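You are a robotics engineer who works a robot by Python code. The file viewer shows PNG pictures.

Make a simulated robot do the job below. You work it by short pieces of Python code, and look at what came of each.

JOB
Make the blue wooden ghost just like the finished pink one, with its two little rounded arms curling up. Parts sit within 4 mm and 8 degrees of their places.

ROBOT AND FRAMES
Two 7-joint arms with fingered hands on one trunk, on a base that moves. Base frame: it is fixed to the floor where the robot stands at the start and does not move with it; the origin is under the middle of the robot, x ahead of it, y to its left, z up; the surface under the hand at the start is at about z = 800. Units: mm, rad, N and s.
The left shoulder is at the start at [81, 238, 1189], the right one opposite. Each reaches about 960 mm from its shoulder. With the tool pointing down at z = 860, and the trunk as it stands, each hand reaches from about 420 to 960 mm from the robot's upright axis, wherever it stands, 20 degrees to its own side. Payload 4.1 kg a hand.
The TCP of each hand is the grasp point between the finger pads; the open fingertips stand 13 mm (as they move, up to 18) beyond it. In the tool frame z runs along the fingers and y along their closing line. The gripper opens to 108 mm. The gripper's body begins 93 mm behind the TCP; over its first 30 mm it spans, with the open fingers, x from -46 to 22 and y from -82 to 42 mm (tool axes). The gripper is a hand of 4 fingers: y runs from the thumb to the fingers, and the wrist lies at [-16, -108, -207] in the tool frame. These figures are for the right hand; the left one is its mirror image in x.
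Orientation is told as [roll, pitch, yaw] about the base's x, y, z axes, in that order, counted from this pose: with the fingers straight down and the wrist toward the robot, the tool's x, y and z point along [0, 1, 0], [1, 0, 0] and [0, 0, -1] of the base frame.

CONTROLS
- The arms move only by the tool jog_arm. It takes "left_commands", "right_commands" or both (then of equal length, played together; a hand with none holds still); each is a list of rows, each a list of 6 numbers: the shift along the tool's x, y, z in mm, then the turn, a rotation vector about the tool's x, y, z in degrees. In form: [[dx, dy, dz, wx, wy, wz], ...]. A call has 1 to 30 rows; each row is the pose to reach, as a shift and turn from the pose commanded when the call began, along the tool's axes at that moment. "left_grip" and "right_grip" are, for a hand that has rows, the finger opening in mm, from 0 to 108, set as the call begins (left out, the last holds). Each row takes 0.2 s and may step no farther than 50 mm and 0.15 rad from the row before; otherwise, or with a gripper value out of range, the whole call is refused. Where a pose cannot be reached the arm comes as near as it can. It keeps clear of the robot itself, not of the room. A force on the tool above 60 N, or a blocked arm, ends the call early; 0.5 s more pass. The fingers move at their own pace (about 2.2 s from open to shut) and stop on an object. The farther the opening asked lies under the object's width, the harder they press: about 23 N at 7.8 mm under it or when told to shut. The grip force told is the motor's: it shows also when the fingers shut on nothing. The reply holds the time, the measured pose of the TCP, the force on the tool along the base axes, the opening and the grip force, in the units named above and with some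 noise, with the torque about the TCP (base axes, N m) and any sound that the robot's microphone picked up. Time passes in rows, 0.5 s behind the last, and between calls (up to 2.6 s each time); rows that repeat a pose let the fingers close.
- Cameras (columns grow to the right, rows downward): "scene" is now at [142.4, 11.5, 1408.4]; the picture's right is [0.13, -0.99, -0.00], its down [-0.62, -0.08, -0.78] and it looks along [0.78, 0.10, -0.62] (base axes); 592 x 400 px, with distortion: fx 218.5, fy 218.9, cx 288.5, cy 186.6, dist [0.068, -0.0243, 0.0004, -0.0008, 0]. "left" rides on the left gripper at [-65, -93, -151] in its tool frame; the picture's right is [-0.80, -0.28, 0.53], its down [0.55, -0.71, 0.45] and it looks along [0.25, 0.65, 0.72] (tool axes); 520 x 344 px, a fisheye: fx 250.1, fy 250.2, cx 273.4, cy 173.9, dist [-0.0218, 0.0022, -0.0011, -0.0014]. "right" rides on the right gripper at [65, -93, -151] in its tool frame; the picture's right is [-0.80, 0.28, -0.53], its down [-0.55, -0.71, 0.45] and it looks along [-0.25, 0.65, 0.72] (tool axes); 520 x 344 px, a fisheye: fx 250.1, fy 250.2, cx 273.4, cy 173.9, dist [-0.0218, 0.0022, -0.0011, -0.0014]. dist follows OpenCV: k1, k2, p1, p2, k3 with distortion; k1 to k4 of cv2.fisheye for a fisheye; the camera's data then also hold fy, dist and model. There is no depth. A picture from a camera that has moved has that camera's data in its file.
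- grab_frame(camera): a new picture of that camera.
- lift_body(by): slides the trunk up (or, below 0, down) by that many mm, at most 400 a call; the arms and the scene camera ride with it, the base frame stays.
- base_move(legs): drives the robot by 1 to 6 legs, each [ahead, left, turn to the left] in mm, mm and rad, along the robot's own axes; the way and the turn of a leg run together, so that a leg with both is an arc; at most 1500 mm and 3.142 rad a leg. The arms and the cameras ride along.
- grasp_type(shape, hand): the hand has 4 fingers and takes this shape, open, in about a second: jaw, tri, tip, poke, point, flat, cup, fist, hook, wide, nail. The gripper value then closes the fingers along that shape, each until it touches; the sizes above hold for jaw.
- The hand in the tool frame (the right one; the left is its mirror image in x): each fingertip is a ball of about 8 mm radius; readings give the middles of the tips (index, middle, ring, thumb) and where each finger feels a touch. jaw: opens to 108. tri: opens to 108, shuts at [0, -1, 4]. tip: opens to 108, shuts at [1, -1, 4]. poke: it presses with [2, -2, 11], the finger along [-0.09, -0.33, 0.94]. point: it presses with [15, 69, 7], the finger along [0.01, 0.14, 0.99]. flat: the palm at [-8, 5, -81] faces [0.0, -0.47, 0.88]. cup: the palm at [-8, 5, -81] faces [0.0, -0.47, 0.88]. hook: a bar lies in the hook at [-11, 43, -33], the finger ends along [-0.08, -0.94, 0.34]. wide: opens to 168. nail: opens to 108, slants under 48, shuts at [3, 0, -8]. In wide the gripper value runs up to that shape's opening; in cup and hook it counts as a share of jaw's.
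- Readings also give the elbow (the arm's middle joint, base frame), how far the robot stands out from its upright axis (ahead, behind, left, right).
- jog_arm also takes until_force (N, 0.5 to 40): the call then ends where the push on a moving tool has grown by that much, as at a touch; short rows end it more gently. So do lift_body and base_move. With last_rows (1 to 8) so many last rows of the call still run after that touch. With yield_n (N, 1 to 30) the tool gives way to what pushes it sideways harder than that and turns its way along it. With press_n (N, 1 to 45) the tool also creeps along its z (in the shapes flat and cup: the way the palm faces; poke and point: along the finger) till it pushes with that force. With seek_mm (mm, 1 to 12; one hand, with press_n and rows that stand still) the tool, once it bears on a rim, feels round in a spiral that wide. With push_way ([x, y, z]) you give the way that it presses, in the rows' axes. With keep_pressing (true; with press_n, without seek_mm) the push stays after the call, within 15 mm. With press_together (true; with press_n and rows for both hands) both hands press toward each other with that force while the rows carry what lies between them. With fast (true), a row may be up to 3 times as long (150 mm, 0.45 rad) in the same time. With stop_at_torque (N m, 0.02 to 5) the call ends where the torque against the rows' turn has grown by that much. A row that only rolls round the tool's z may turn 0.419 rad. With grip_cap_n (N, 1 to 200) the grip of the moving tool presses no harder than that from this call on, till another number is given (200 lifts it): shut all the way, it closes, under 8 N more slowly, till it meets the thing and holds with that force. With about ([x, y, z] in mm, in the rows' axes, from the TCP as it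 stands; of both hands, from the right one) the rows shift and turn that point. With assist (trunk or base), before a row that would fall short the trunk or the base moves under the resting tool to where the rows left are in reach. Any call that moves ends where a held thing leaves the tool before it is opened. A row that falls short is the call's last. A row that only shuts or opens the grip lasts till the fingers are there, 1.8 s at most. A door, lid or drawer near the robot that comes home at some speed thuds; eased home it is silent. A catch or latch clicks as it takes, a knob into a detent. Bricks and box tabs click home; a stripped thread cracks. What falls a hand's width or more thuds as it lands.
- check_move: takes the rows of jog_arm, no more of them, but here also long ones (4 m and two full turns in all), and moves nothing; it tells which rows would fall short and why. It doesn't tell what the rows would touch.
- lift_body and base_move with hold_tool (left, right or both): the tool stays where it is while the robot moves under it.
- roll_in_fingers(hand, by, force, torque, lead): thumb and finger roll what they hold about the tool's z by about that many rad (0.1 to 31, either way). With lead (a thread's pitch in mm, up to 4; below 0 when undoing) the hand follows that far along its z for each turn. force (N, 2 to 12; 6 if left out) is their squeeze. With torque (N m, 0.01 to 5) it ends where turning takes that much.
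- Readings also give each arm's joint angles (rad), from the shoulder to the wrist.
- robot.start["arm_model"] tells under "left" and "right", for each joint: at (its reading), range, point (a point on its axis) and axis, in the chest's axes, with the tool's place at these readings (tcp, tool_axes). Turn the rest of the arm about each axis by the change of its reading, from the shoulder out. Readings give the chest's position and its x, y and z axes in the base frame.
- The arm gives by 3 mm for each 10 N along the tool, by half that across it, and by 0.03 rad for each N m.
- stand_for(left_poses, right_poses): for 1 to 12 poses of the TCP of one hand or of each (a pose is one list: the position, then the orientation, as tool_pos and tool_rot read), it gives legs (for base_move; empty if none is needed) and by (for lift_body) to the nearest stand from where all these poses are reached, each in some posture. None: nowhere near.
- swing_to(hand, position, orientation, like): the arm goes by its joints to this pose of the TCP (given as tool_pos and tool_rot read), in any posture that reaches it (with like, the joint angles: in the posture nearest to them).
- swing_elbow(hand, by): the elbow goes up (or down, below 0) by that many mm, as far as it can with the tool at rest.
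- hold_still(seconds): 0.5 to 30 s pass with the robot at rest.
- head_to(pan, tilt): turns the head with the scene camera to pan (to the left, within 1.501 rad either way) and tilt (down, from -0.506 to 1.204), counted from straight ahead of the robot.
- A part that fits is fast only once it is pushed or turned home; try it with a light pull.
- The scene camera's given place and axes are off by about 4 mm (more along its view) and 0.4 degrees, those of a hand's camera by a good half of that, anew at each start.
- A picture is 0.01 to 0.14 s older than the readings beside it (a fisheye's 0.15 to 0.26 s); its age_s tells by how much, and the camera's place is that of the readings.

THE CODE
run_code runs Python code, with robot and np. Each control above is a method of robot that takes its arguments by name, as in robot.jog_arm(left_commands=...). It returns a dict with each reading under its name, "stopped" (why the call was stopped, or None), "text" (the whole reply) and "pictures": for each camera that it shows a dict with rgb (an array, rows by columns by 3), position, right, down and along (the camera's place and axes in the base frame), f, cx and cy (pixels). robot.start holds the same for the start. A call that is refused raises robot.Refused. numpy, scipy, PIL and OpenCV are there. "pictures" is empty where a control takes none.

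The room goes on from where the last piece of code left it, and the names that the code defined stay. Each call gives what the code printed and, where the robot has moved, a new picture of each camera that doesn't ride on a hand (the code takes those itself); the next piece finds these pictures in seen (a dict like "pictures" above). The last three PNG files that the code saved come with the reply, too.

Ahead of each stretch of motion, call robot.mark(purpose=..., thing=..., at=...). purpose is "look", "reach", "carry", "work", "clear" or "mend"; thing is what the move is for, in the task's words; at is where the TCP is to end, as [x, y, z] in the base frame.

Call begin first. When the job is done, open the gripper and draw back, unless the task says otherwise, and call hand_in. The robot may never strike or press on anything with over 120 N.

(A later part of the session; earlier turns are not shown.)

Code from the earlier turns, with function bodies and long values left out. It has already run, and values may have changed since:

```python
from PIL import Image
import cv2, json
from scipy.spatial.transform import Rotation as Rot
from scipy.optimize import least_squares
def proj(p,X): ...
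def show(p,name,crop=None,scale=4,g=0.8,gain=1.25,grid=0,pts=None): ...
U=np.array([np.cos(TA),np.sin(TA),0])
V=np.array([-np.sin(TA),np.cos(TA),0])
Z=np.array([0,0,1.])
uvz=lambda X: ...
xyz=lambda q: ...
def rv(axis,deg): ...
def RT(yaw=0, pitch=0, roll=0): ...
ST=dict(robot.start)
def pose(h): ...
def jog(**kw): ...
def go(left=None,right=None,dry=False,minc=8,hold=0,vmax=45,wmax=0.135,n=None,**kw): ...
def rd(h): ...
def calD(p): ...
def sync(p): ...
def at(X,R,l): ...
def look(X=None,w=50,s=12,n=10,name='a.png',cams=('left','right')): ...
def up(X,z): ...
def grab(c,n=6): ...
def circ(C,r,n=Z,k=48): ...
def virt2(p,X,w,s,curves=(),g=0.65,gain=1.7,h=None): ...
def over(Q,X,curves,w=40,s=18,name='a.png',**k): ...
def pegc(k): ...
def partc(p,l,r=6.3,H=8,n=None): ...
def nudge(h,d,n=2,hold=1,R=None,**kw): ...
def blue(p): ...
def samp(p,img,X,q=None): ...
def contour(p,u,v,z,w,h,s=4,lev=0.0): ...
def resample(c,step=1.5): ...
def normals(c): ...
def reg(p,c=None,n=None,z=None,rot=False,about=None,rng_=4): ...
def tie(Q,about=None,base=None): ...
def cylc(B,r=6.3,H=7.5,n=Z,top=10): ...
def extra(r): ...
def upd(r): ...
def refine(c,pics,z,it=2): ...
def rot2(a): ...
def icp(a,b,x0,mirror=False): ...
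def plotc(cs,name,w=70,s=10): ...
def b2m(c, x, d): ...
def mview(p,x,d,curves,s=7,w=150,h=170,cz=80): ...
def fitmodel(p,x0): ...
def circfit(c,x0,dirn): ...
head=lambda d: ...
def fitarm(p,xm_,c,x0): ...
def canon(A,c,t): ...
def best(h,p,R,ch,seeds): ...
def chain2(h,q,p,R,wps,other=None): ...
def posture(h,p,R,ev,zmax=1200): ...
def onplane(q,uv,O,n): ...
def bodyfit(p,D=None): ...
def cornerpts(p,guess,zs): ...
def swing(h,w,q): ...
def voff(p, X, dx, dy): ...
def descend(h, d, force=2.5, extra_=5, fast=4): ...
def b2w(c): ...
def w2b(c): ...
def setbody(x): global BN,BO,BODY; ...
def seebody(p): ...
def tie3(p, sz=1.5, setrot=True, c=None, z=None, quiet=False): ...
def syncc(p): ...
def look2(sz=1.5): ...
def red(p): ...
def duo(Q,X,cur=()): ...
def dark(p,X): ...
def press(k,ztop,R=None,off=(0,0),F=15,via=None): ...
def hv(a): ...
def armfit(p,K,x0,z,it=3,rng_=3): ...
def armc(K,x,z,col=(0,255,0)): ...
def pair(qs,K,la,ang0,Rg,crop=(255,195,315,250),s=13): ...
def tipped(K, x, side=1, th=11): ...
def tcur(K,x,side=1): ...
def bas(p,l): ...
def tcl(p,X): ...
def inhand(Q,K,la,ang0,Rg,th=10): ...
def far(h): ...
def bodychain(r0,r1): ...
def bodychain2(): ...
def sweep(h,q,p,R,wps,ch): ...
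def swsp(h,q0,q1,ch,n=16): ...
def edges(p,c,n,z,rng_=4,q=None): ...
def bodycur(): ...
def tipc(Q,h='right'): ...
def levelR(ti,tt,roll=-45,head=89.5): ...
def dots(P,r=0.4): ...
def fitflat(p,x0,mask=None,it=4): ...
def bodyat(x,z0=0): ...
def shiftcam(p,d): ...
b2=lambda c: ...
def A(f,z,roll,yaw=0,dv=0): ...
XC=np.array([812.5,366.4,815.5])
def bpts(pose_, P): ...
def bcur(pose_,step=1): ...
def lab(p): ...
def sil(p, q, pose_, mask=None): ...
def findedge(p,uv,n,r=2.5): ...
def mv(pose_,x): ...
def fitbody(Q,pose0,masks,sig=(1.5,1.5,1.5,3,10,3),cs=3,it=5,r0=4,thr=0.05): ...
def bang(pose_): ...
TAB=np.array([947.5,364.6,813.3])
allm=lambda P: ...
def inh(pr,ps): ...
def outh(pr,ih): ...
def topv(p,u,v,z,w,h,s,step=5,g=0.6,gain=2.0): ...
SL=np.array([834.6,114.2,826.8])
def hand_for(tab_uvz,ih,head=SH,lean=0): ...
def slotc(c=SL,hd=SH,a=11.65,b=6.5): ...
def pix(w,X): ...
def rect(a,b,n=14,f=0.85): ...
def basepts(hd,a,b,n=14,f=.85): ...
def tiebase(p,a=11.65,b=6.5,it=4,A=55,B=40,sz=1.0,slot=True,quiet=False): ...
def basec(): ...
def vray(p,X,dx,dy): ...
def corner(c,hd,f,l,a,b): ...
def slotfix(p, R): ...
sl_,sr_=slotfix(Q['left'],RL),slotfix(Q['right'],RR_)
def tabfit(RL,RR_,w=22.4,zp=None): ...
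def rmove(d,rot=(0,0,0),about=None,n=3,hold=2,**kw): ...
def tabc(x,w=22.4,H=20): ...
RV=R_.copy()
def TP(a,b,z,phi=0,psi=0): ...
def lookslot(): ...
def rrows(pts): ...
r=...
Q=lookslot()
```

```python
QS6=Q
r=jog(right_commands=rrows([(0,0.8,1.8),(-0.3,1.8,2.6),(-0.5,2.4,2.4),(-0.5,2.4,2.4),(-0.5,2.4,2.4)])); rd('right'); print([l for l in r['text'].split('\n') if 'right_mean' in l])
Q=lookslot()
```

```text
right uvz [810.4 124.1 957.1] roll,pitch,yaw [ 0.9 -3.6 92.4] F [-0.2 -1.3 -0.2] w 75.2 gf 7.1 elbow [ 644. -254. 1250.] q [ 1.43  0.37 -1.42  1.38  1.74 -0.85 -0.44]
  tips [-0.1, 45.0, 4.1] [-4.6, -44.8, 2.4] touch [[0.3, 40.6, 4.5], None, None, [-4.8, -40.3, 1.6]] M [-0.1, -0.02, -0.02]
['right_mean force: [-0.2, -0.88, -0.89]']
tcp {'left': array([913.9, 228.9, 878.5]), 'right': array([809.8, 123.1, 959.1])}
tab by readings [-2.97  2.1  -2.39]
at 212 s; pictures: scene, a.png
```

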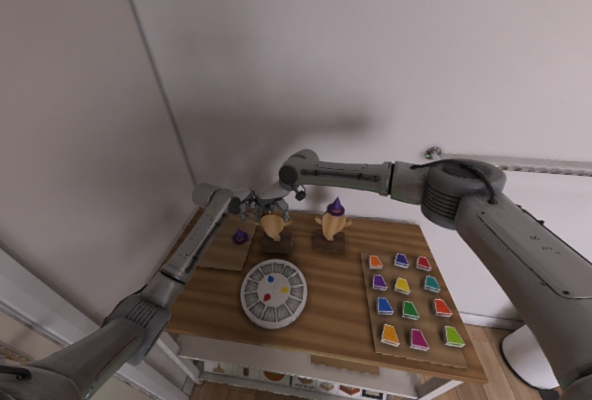

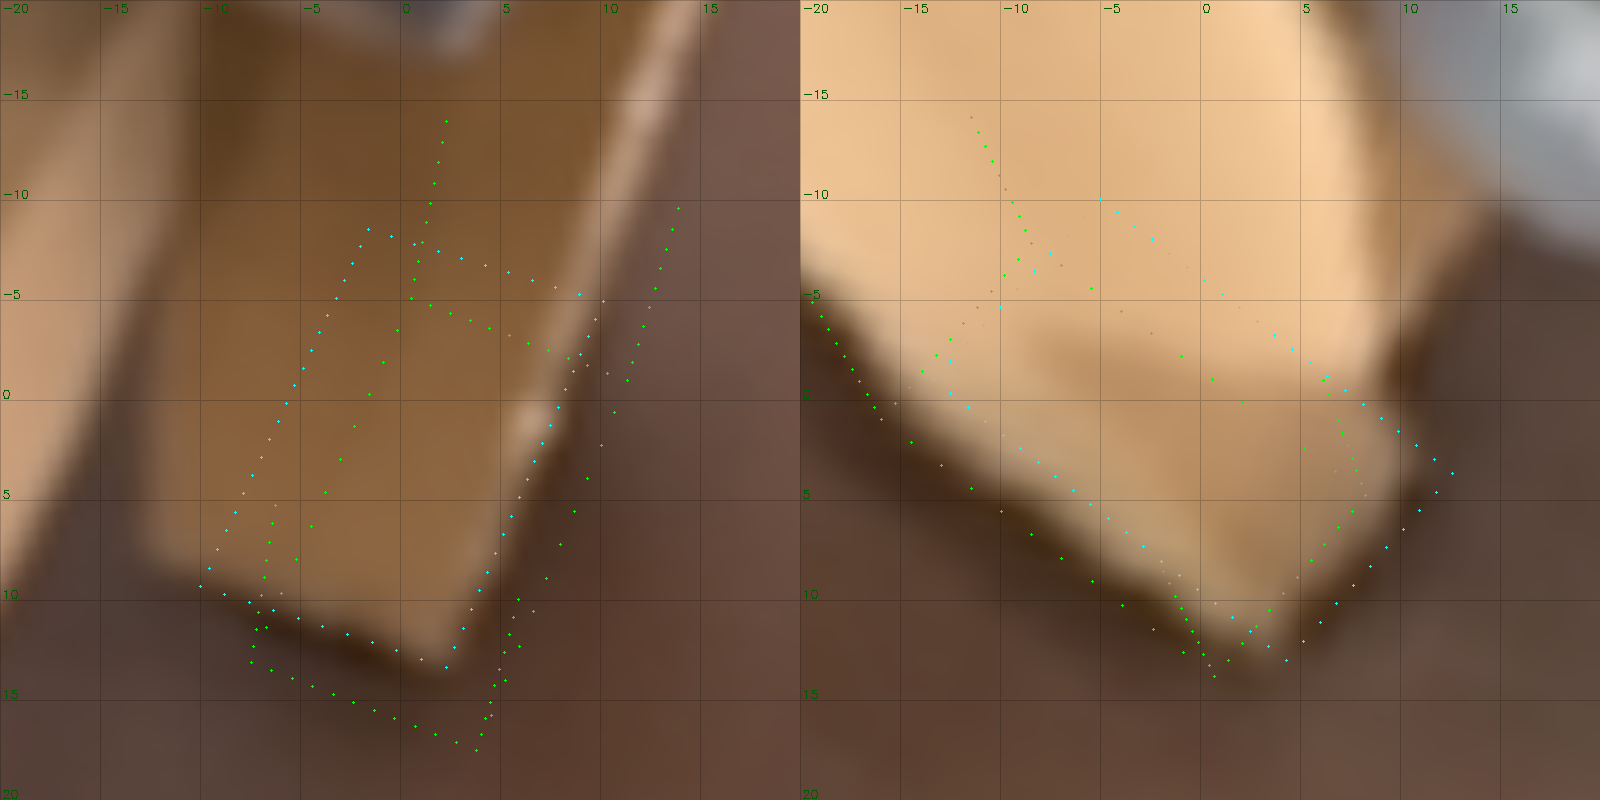

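```python
p_,R_=pose('right'); dR=Rot.from_matrix(RV@R_.T).as_rotvec(); pe=xyz([829.6,112.6,0]); rows=[]
for f,z in((0.15,959.3),(0.35,959.2),(0.55,958.8),(0.75,958),(0.9,957),(1,955.5),(1,953.5)):
    pp=p_+(pe-p_)*f; pp[2]=z; R=Rot.from_rotvec(dR*f).as_matrix()@R_
    rows.append(list(map(float,np.r_[R_.T@(pp-p_),np.degrees(Rot.from_matrix(R_.T@R).as_rotvec())])))
r=upd(robot.jog_arm(right_commands=rows,until_force=4)); print(r['stopped']); rd('right')
Q=lookslot()
Image.fromarray(np.hstack([virt2(Q[c],xyz([830,114,850]),130,6,basec()) for c in Q])).save('b.png')
```

```text
None
right uvz [830.4 113.8 951. ] roll,pitch,yaw [ 8.6  0.7 92.8] F [0.8 0.2 0.7] w 75.2 gf 7.0 elbow [ 643. -238. 1224.] q [ 1.37  0.31 -1.28  1.13  1.93 -1.01 -0.69]
  tips [-0.1, 45.0, 4.1] [-4.6, -44.8, 2.4] touch [[-0.7, 39.6, 3.6], None, None, [-5.0, -40.3, 1.9]] M [0.0, -0.02, 0.02]
tcp {'left': array([913.8, 228.9, 878.6]), 'right': array([830.1, 113.4, 951.4])}
tab by readings [ -1.07   2.02 -11.9 ]
at 213 s; pictures: scene, a.png, b.png
```

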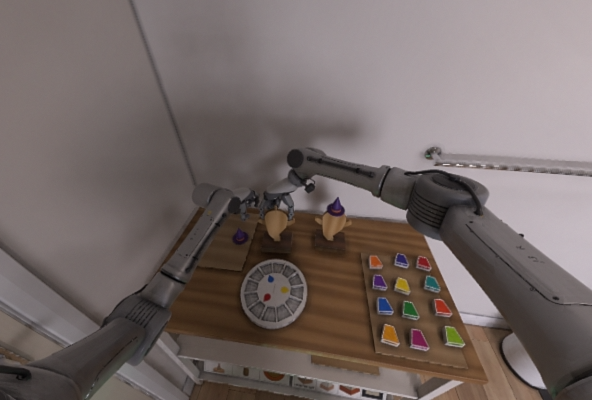

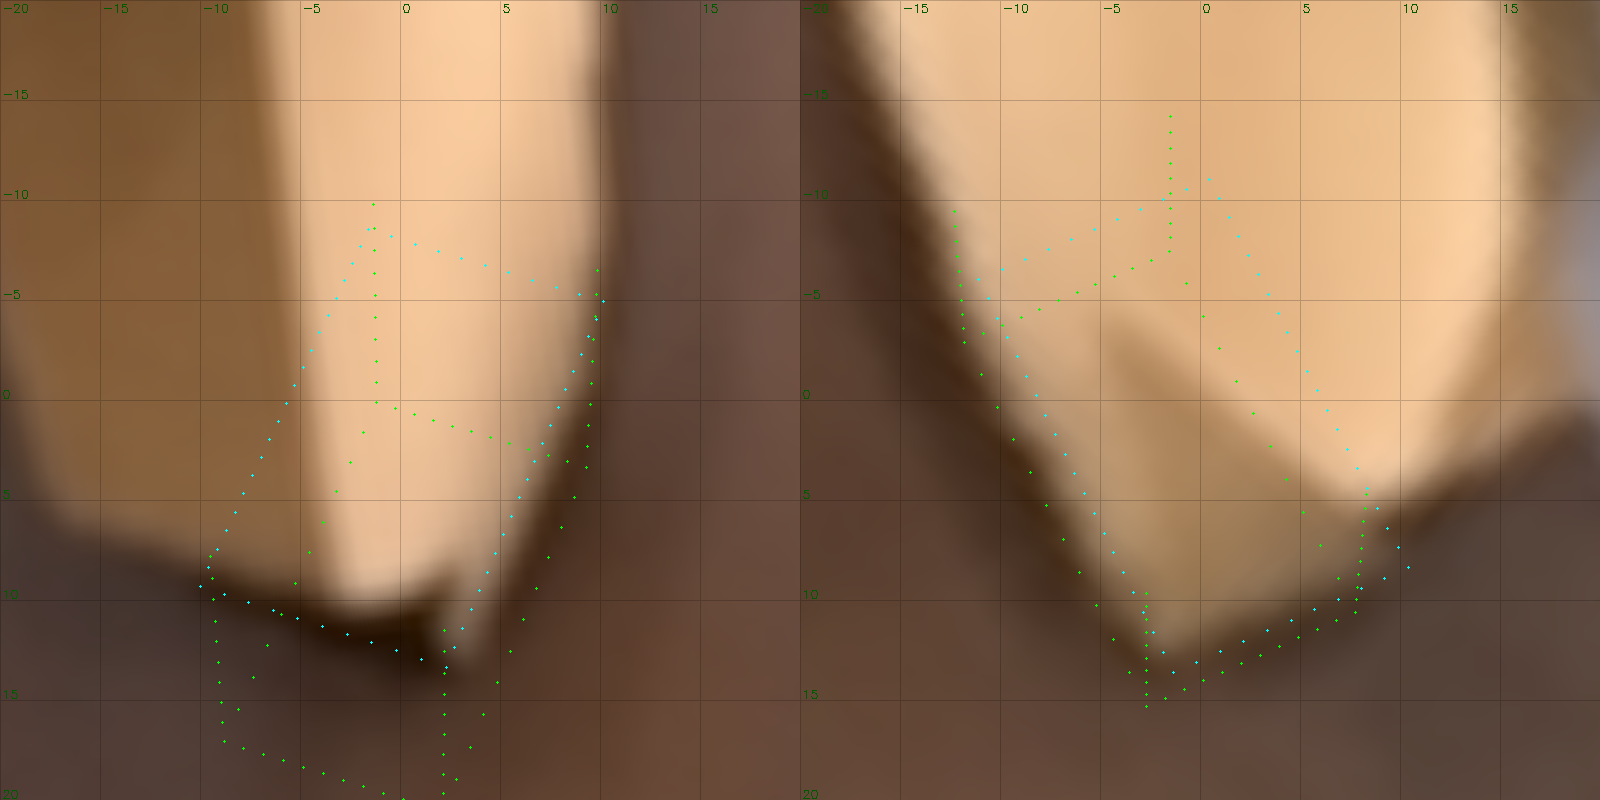

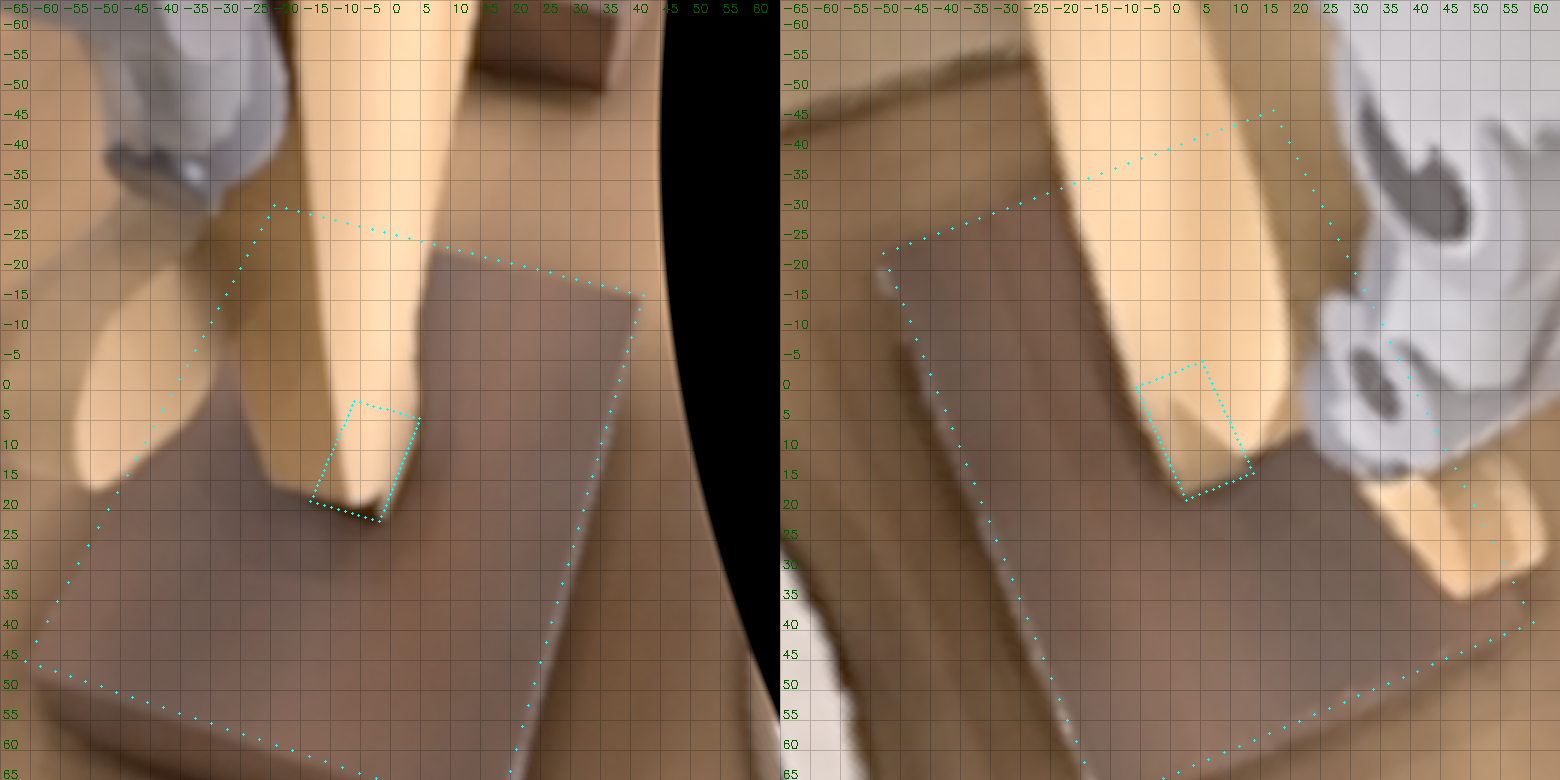

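```python
robot.mark(purpose='work',thing='blue ghost body',at=(pose('right')[0]-Z*9).tolist())
r=upd(robot.jog_arm(right_commands=rrows([(-0.3,-0.3,-z) for z in (2,4,6,8,10,12,14,16,18)]),until_force=9,grip_cap_n=13)); print(r['stopped']); rd('right')
Q=lookslot()
Image.fromarray(np.hstack([virt2(Q[c],xyz([830,114,850]),130,6,basec()) for c in Q])).save('b.png')
```

```text
None
right uvz [831.2 114.3 935.6] roll,pitch,yaw [ 8.4  0.9 92.8] F [-0.1  0.2  3.2] w 71.7 gf 13.1 elbow [ 639. -233. 1212.] q [ 1.35  0.29 -1.28  1.1   1.91 -1.   -0.71]
  tips [1.2, 42.9, 5.1] [-5.0, -42.7, 3.3] touch [[1.4, 39.1, 3.9], None, None, [-3.9, -39.0, 2.6]] M [0.01, -0.01, -0.01]
tcp {'left': array([913.9, 228.8, 878.8]), 'right': array([829.8, 113.6, 936.7])}
tab by readings [ -1.11   2.2  -26.67]
at 216 s; pictures: scene, a.png, b.png
```

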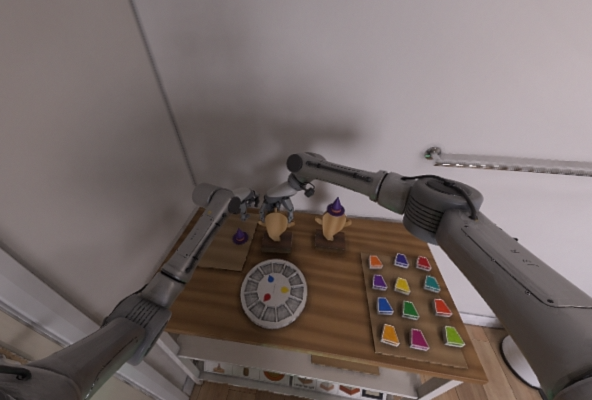

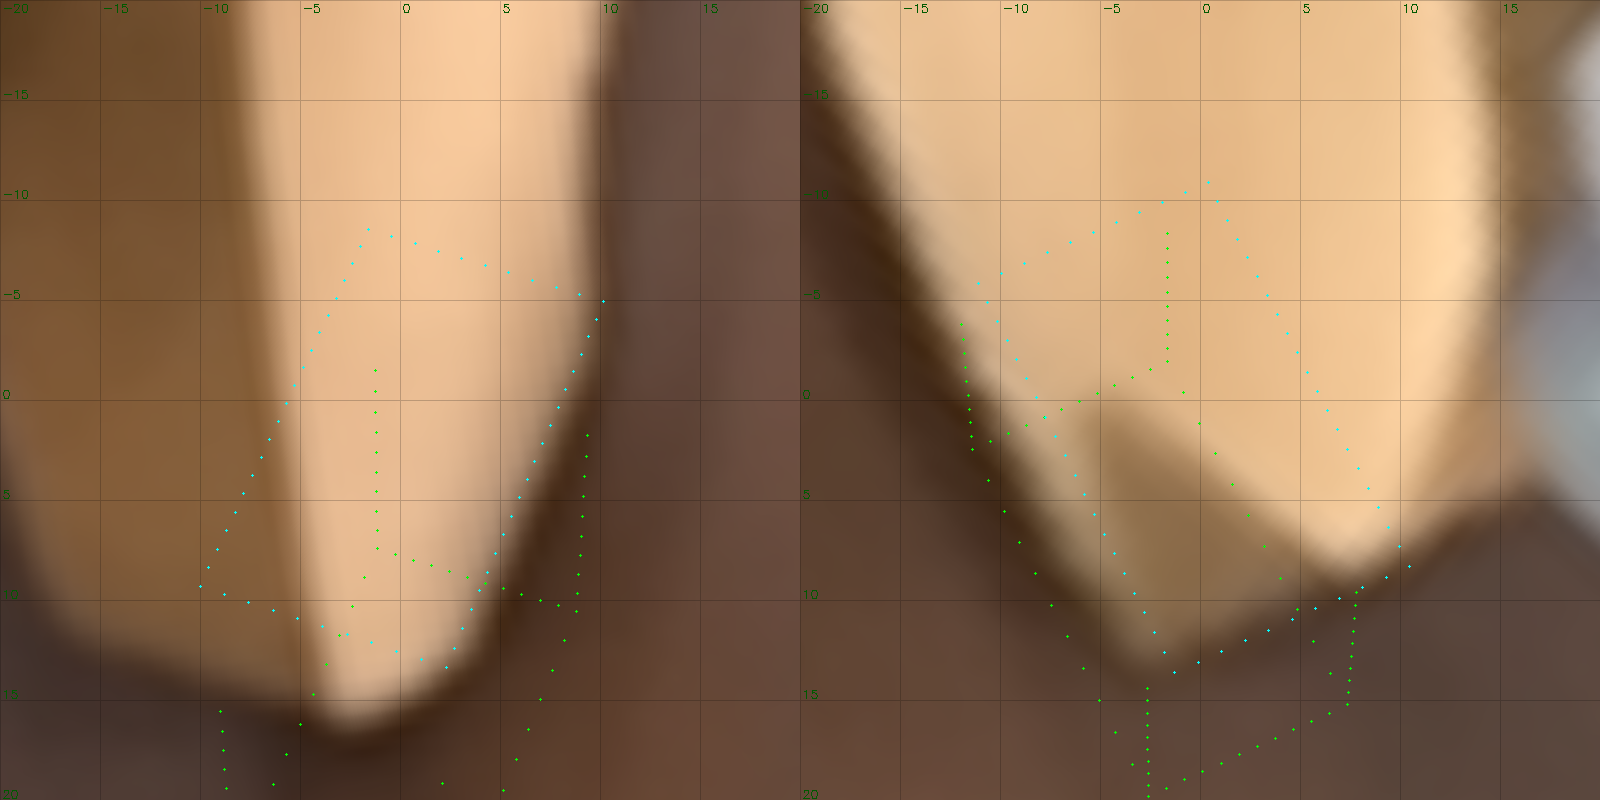

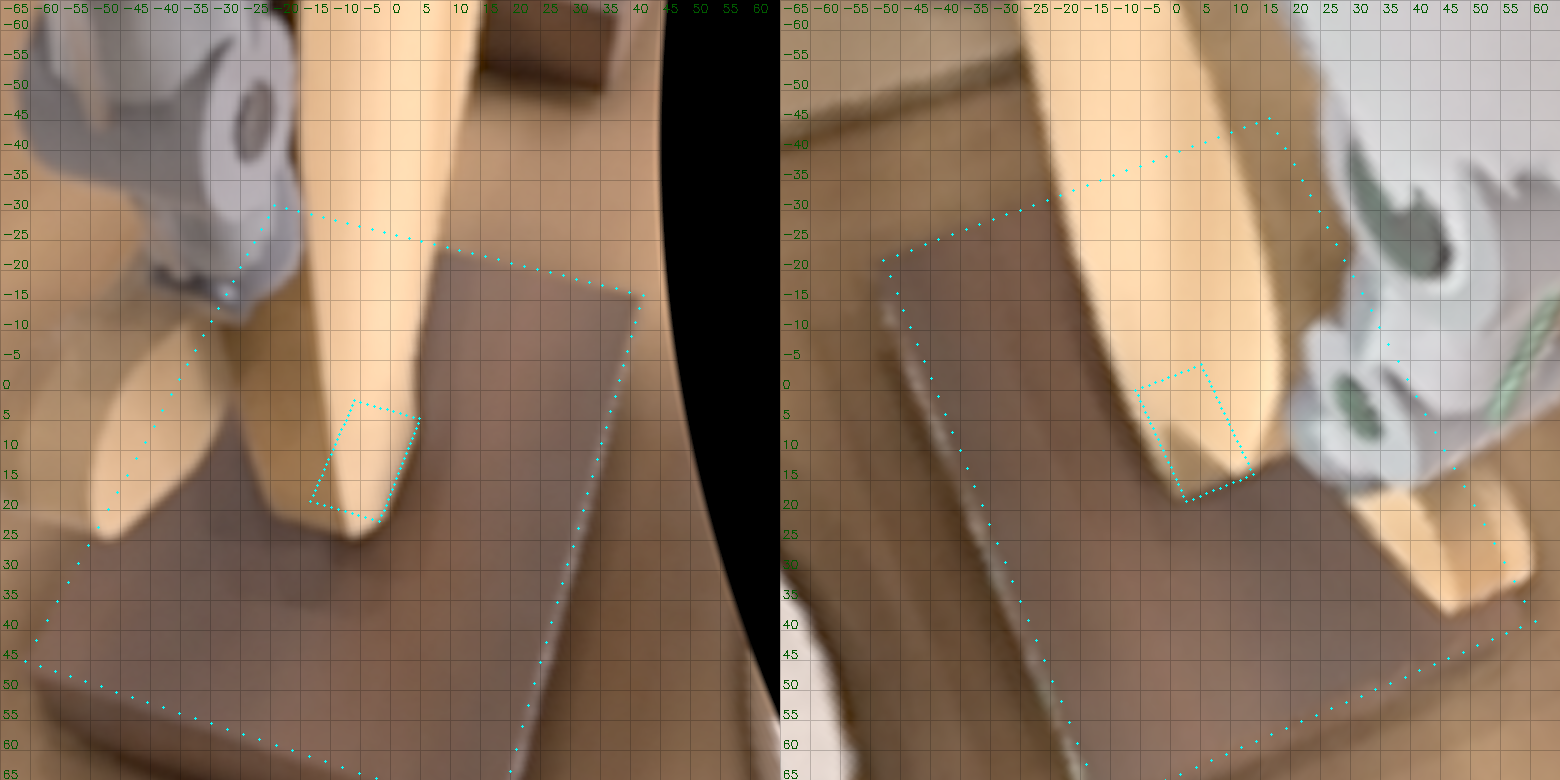

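```python
def findedge(p,uv,n,r=2.5):
    t=np.arange(-r-1,r+1.01,0.25); g=uv[:,None]+n[:,None]*t[None,:,None]
    s=cv2.remap(p['rgb'].astype(np.float32),g[...,0].astype(np.float32),g[...,1].astype(np.float32),cv2.INTER_CUBIC)
    d=np.linalg.norm(s[:,6:]-s[:,:-6],axis=2); tt_=t[3:-3]; j=d.argmax(1); ok=(j>0)&(j<len(tt_)-1); j=np.clip(j,1,len(tt_)-2); i=np.arange(len(j))
    a,b,c=d[i,j-1],d[i,j],d[i,j+1]; return tt_[j]+0.25*0.5*(a-c)/np.minimum(a-2*b+c,-1e-6),np.where(ok,b/200,0)
def stand(depth,u=SL[0],v=SL[1],hd=3.4):
    Rb=rv(Z,hd)@rv(V,90)@rv(Z,0.62); return (xyz([u,v,SL[2]-depth])-Rb@xyz(TAB-XC),Rb)
show(Q['left'],'a.png',(330,0,520,300),4,pts=np.vstack([proj(calD(Q['left']),c[0][::2]) for c in bcur(stand(21,834.2,114.6))]))
show(Q['right'],'b.png',(170,100,340,344),5,pts=np.vstack([proj(calD(Q['right']),c[0][::2]) for c in bcur(stand(21,834.2,114.6))]))
sc=grab('scene',8); show(sc,'c.png',(240,180,370,265),10)
```

```text
at 216 s; pictures: a.png, b.png, c.png
```

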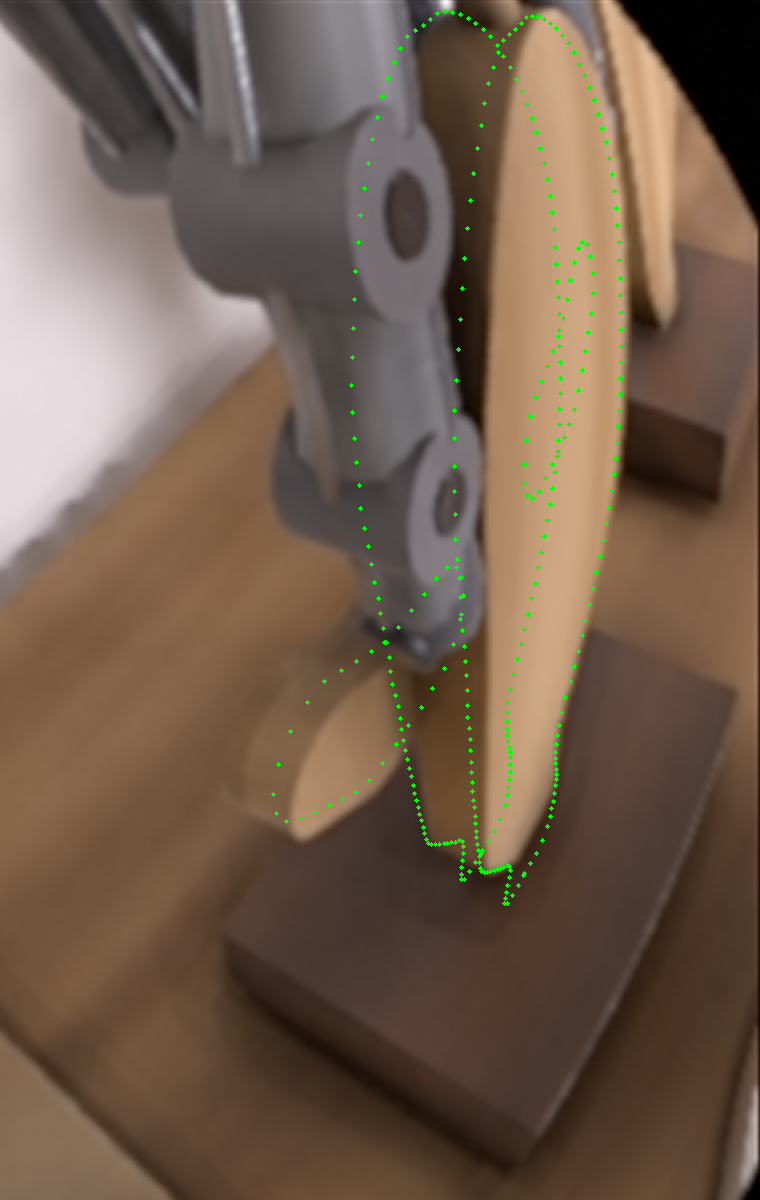

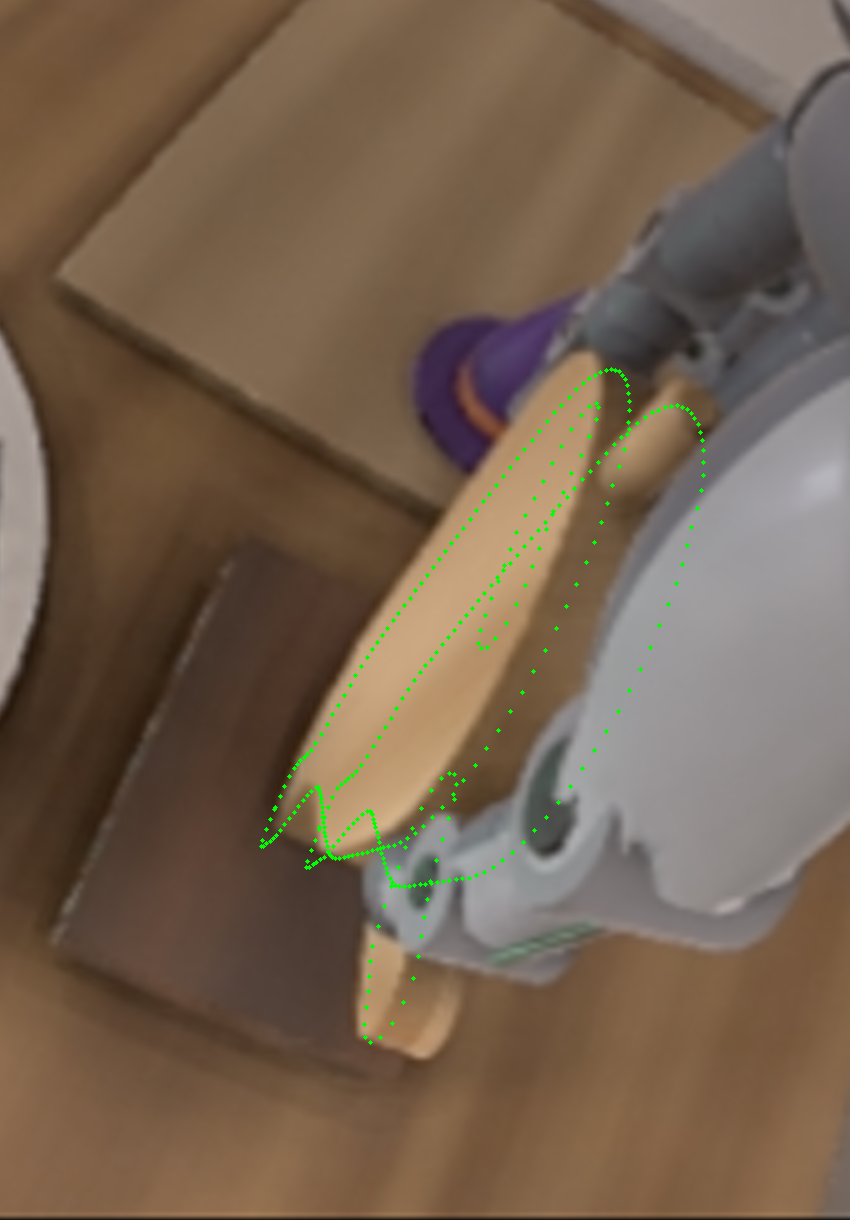

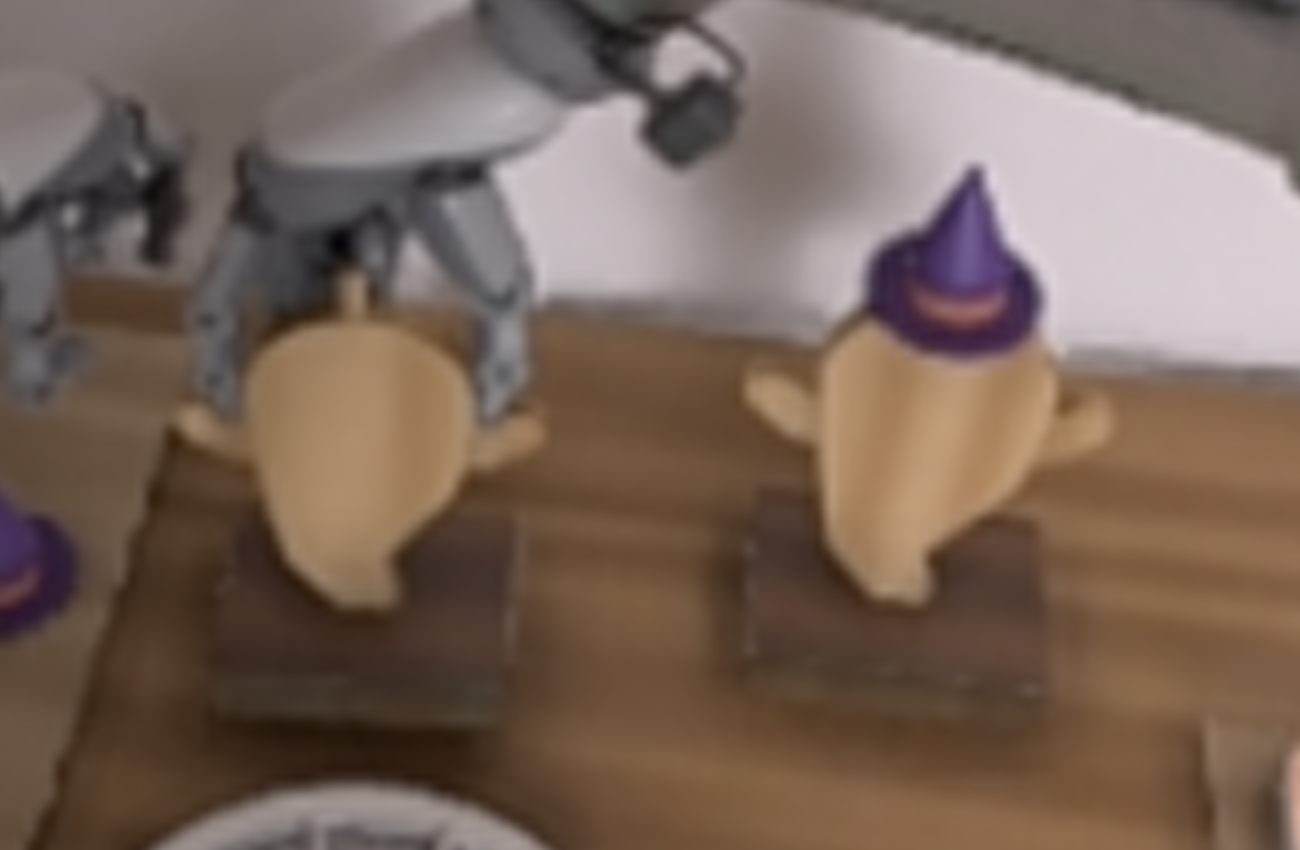

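```python
p_,R_=pose('right'); RP=RT(91,0,2)
wT=at(xyz([834.3,114.8,1003]),RP,[0.5,-1,14.5])
robot.mark(purpose='clear',thing='blue ghost body',at=wT[0].tolist())
jog(right_commands=rrows([(1.5,-0.4,1.2),(2.2,-0.6,1.8)]),right_grip=0,grip_cap_n=13)
r=jog(right_commands=[[0]*6],right_grip=100); rd('right')
p_,R_=pose('right')
go(right=[(p_+Z*25+U*1.5,R_),wT],n=5,hold=1)
Q=look(); shiftcam(Q['left'],sl_); shiftcam(Q['right'],sr_)
def standc(ps): 
    d=np.array([[u,366.4+4*np.cos(a),813.3+4*np.sin(a)] for u in(758,775) for a in np.linspace(0,6.28,20)]); return bcur(ps)+[(bpts(ps,d),(255,0,255))]
show(Q['left'],'a.png',(330,0,520,300),4,pts=np.vstack([proj(calD(Q['left']),c[0][::2]) for c in standc(stand(21,834.2,114.6))]))
show(Q['right'],'b.png',(150,130,320,344),5,pts=np.vstack([proj(calD(Q['right']),c[0][::2]) for c in standc(stand(21,834.2,114.6))+basec()]))
```

```text
right uvz [833.4 112.3 936.4] roll,pitch,yaw [ 8.5  0.7 92.8] F [0.2 0.2 0.3] w 103.2 gf 0.0 elbow [ 642. -237. 1214.] q [ 1.35  0.29 -1.27  1.08  1.92 -1.01 -0.72]
  tips [-0.3, 56.5, 4.3] [-6.7, -57.9, 2.9] touch None M [-0.02, -0.03, -0.04]
right 6 rows {'lwall': (351, 'fing', 4), 'bwall': (94, 'wrist', 1), 'table': (185, 'fing', 0), 'lever': (537, 'fing', 5), 'model': (43, 'hand', 0)} maxerr 0.0 0.0 q [ 1.46  0.4  -1.31  1.3   1.84 -0.94 -0.52] elbow [ 649. -259. 1269.]
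arms (np.float64(50.95647202673162), 'cam', 'fing', 1)
right uvz [ 834.   116.3 1017.5] roll,pitch,yaw [ 2.  -0.  91.2] F [0.2 0.2 0.3] w 103.2 gf 0.0 elbow [ 648. -265. 1271.] q [ 1.47  0.41 -1.32  1.34  1.84 -0.92 -0.5 ]
  tips [[-0.3, 56.5, 4.3], [-8.5, -4.0, -52.2], [-27.1, -7.9, -59.8], [-6.7, -57.9, 2.9]]
tcp {'left': array([914.4, 229. , 878.7]), 'right': array([ 834.8,  115.3, 1018.3])}
at 220 s; pictures: scene, a.png, b.png
```

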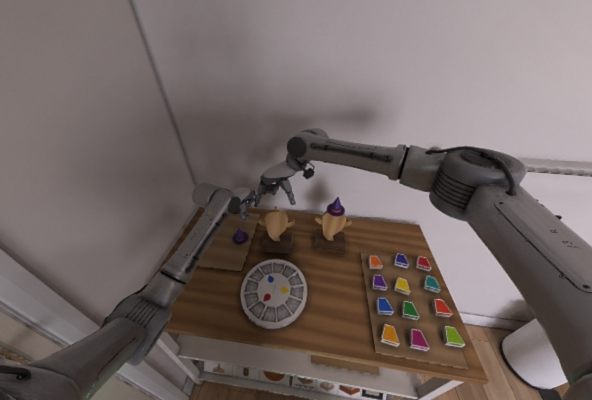

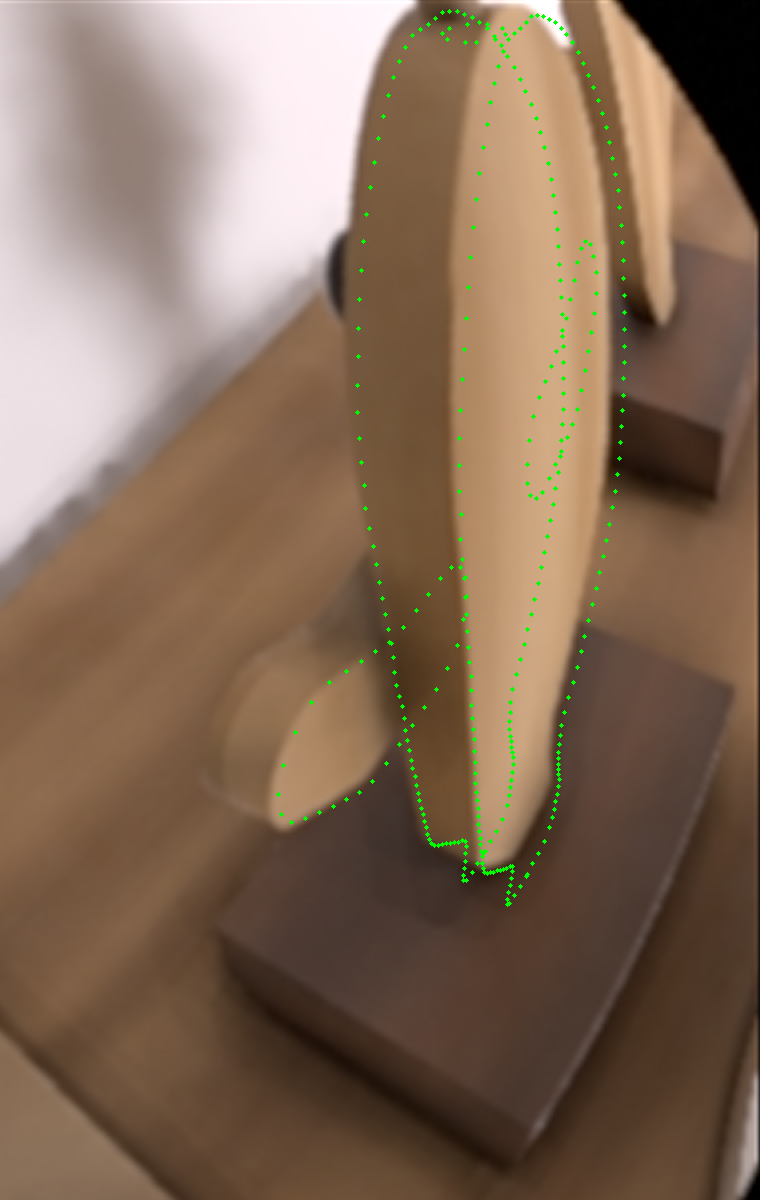

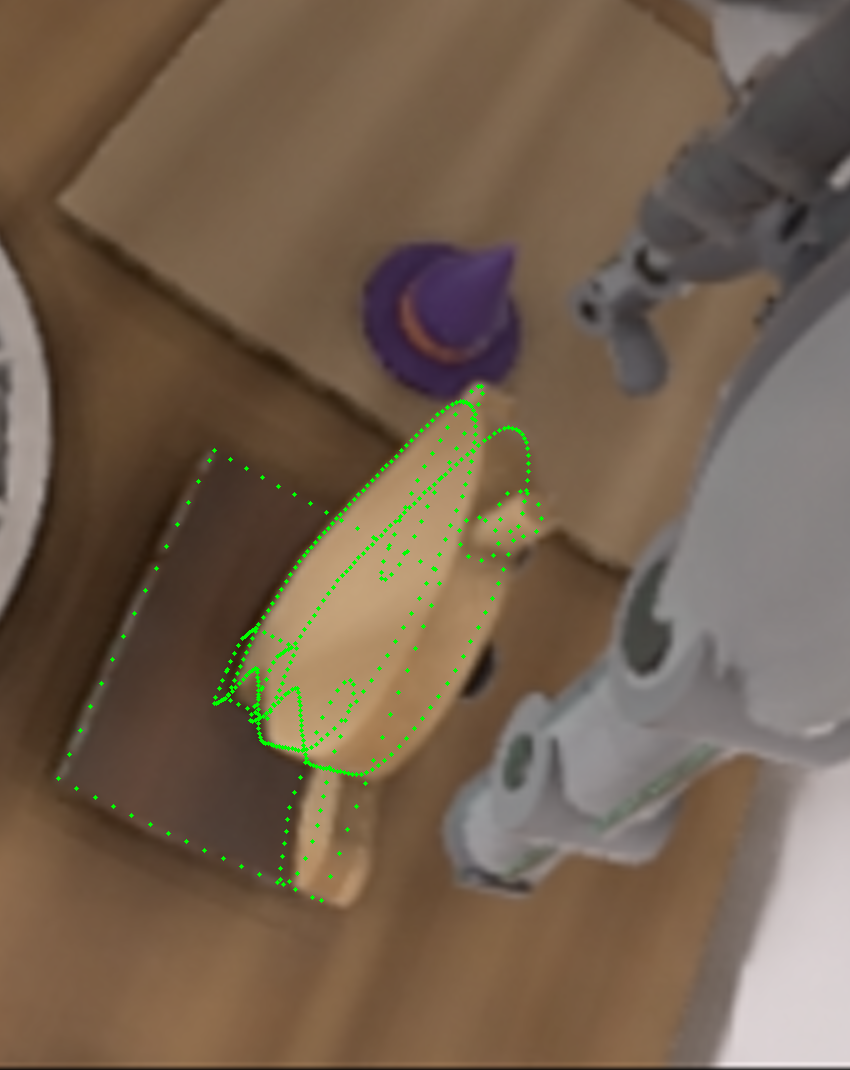

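```python
def rob(r,s=0.7): return np.sign(r)*s*np.sqrt(np.log1p((r/s)**2))
def fitbody(Q,pose0,masks,sig=(3,3,3,2,2,2),cs=None,it=5,r0=4,thr=0.06):
    cs=cs or {}; names=list(masks); x=np.zeros(6+3*len(names)); qs={c:calD(Q[c]) for c in masks}
    cam=lambda c,x:dict(qs[c],position=qs[c]['position']+xyz(x[6+3*names.index(c):][:3]))
    for k in range(it):
        obs={}
        for c in masks:
            q=cam(c,x); P3,n,s=sil(Q[c],q,mv(pose0,x),masks[c]); uv=proj(q,bpts(mv(pose0,x),P3)); e,w=findedge(Q[c],uv,n,r=max(r0-k,1.5))
            H_,W_=Q[c]['rgb'].shape[:2]; m=(w>thr)&(uv[:,0]>5)&(uv[:,1]>5)&(uv[:,0]<W_-5)&(uv[:,1]<H_-5)
            obs[c]=(P3[m],n[m],uv[m]+n[m]*e[m,None])
        f=lambda x:np.concatenate([rob(((proj(cam(c,x),bpts(mv(pose0,x),o[0]))-o[2])*o[1]).sum(1)/0.6)*0.5 for c,o in obs.items()]+[x[:6]/np.array(sig)]+[x[6+3*i:9+3*i]/cs.get(c,0.01) for i,c in enumerate(names)])
        s_=least_squares(f,x); x=s_.x
    print('fit',x.round(2),{c:len(o[0]) for c,o in obs.items()},'med',np.median(np.abs(s_.fun)).round(2)*1.2)
    return mv(pose0,x),x,obs
above=lambda P:P[:,0]<922
ps,xx,obs=fitbody(Q,stand(21,835.3,114.6),{'left':above,'right':above},cs={'left':0.7,'right':1.0}); bang(ps)
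DT=np.array([758,366.4,813.3]); print('dowel top',uvz(bpts(ps,DT)),'head top',uvz(bpts(ps,[774,366.4,813.3])))
Q2={c:dict(Q[c]) for c in Q}; shiftcam(Q2['left'],sl_+xx[6:9]); shiftcam(Q2['right'],sr_+xx[9:12])
Image.fromarray(np.hstack([virt2(Q2[c],bpts(ps,[775,366.4,813.3])[0],70,11,standc(ps)) for c in Q])).save('a.png')
print(uvz(Q2['right']['tcpc']))
```

```text
fit [ 0.79 -0.49  1.81  0.96  0.36  1.52 -0.26  0.02 -0.1   0.44  0.01 -0.01] {'left': 278, 'right': 281} med 0.18
tab dir [-0.01  0.02 -1.  ] lean fwd -0.4 left 1.0 face heading 4.9 contact [838.3 114.6 942.6] tab end [835.2 116.3 807.6]
dowel top [[836.48 112.89 997.12]] head top [[836.36 113.33 981.12]]
[ 835.82  116.09 1018.25]
at 220 s; pictures: a.png
```

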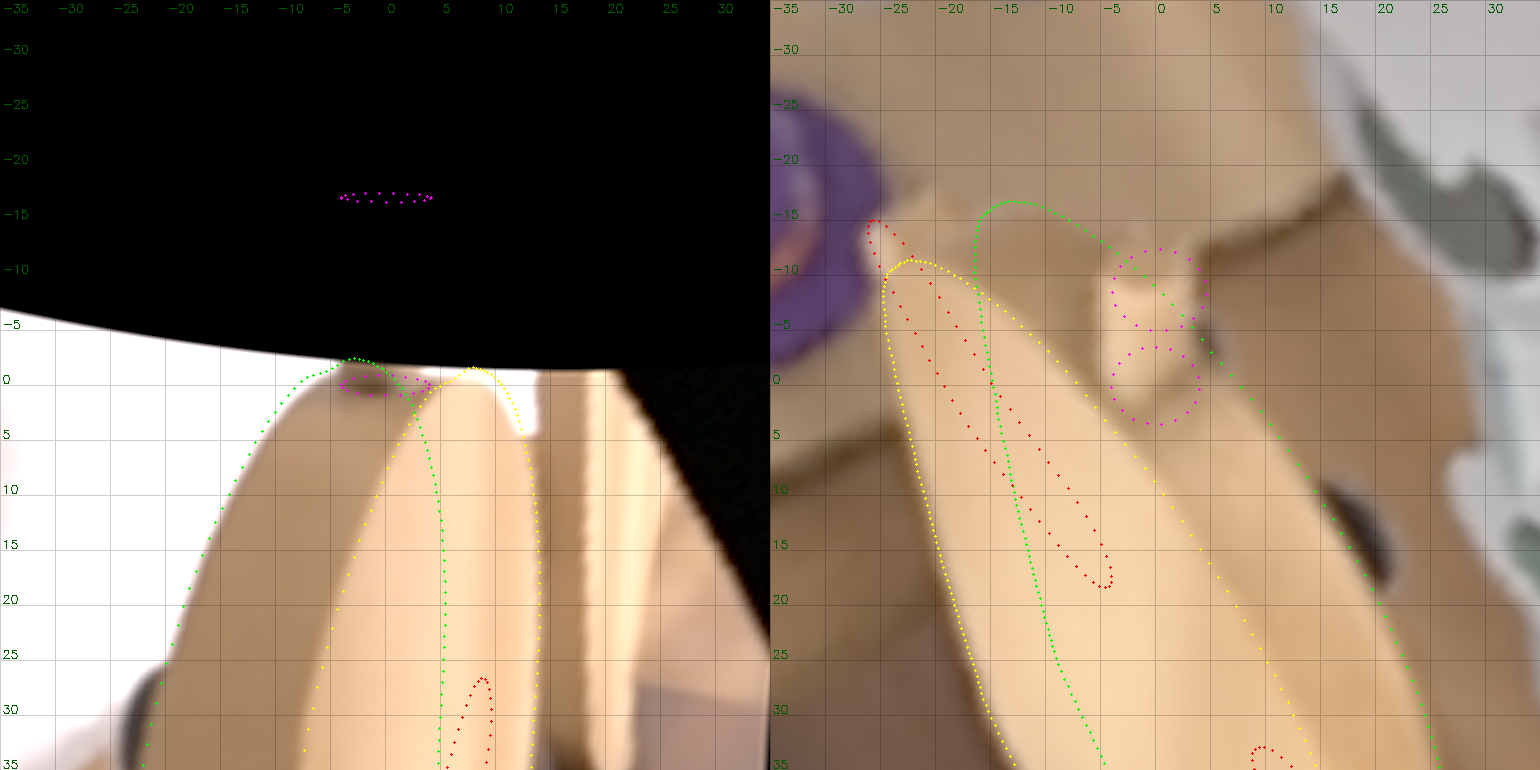

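```python
robot.mark(purpose='work',thing='blue ghost body',at=xyz([837,115.5,1012]).tolist())
r=jog(right_commands=rrows([(1,0,1.5)]*1+[(1,0,2)]*10),right_grip=0,grip_cap_n=15); rd('right')
Q=look(); shiftcam(Q['left'],sl_); shiftcam(Q['right'],sr_)
ps,xx,obs=fitbody(Q,ps,{'left':above,'right':lambda P:(P[:,0]<922)&(P[:,2]<810)},cs={'left':0.7,'right':1.5},it=3,r0=2.5); bang(ps)
shiftcam(Q['right'],sr_+xx[9:12]); t=np.array(ST['right_fingertips']); print(uvz(bas(Q['right'],t[0])),uvz(bas(Q['right'],t[3])))
Image.fromarray(virt2(Q['right'],bpts(ps,[760,366.4,813.3])[0],70,11,standc(ps)+dots([bas(Q['right'],t[0]),bas(Q['right'],t[3])]))).save('a.png')
sc=grab('scene',8); show(sc,'c.png',(250,170,310,240),14)
```

```text
right uvz [ 834.2  116.4 1019.8] roll,pitch,yaw [ 2.   0.1 91.2] F [-0.5  0.3  0. ] w 42.5 gf 0.1 elbow [ 648. -266. 1274.] q [ 1.47  0.41 -1.31  1.34  1.84 -0.93 -0.5 ]
  tips [-0.7, 25.1, 4.8] [-2.3, -33.9, 2.2] touch None M [0.05, 0.0, -0.03]
tcp {'left': array([913.9, 228.9, 878.6]), 'right': array([ 834.5,  116.3, 1018.8])}
fit [-1.53  0.17 -0.37 -0.05 -0.06  0.06 -0.16 -0.01 -0.06  1.13 -0.01  0.37] {'left': 271, 'right': 229} med 0.144
tab dir [-0.01  0.02 -1.  ] lean fwd -0.3 left 0.9 face heading 5.0 contact [836.7 114.8 942.3] tab end [833.8 116.3 807.3]
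[ 836.3   142.17 1014.34] [ 839.07   83.21 1016.95]
at 224 s; pictures: scene, a.png, c.png
```

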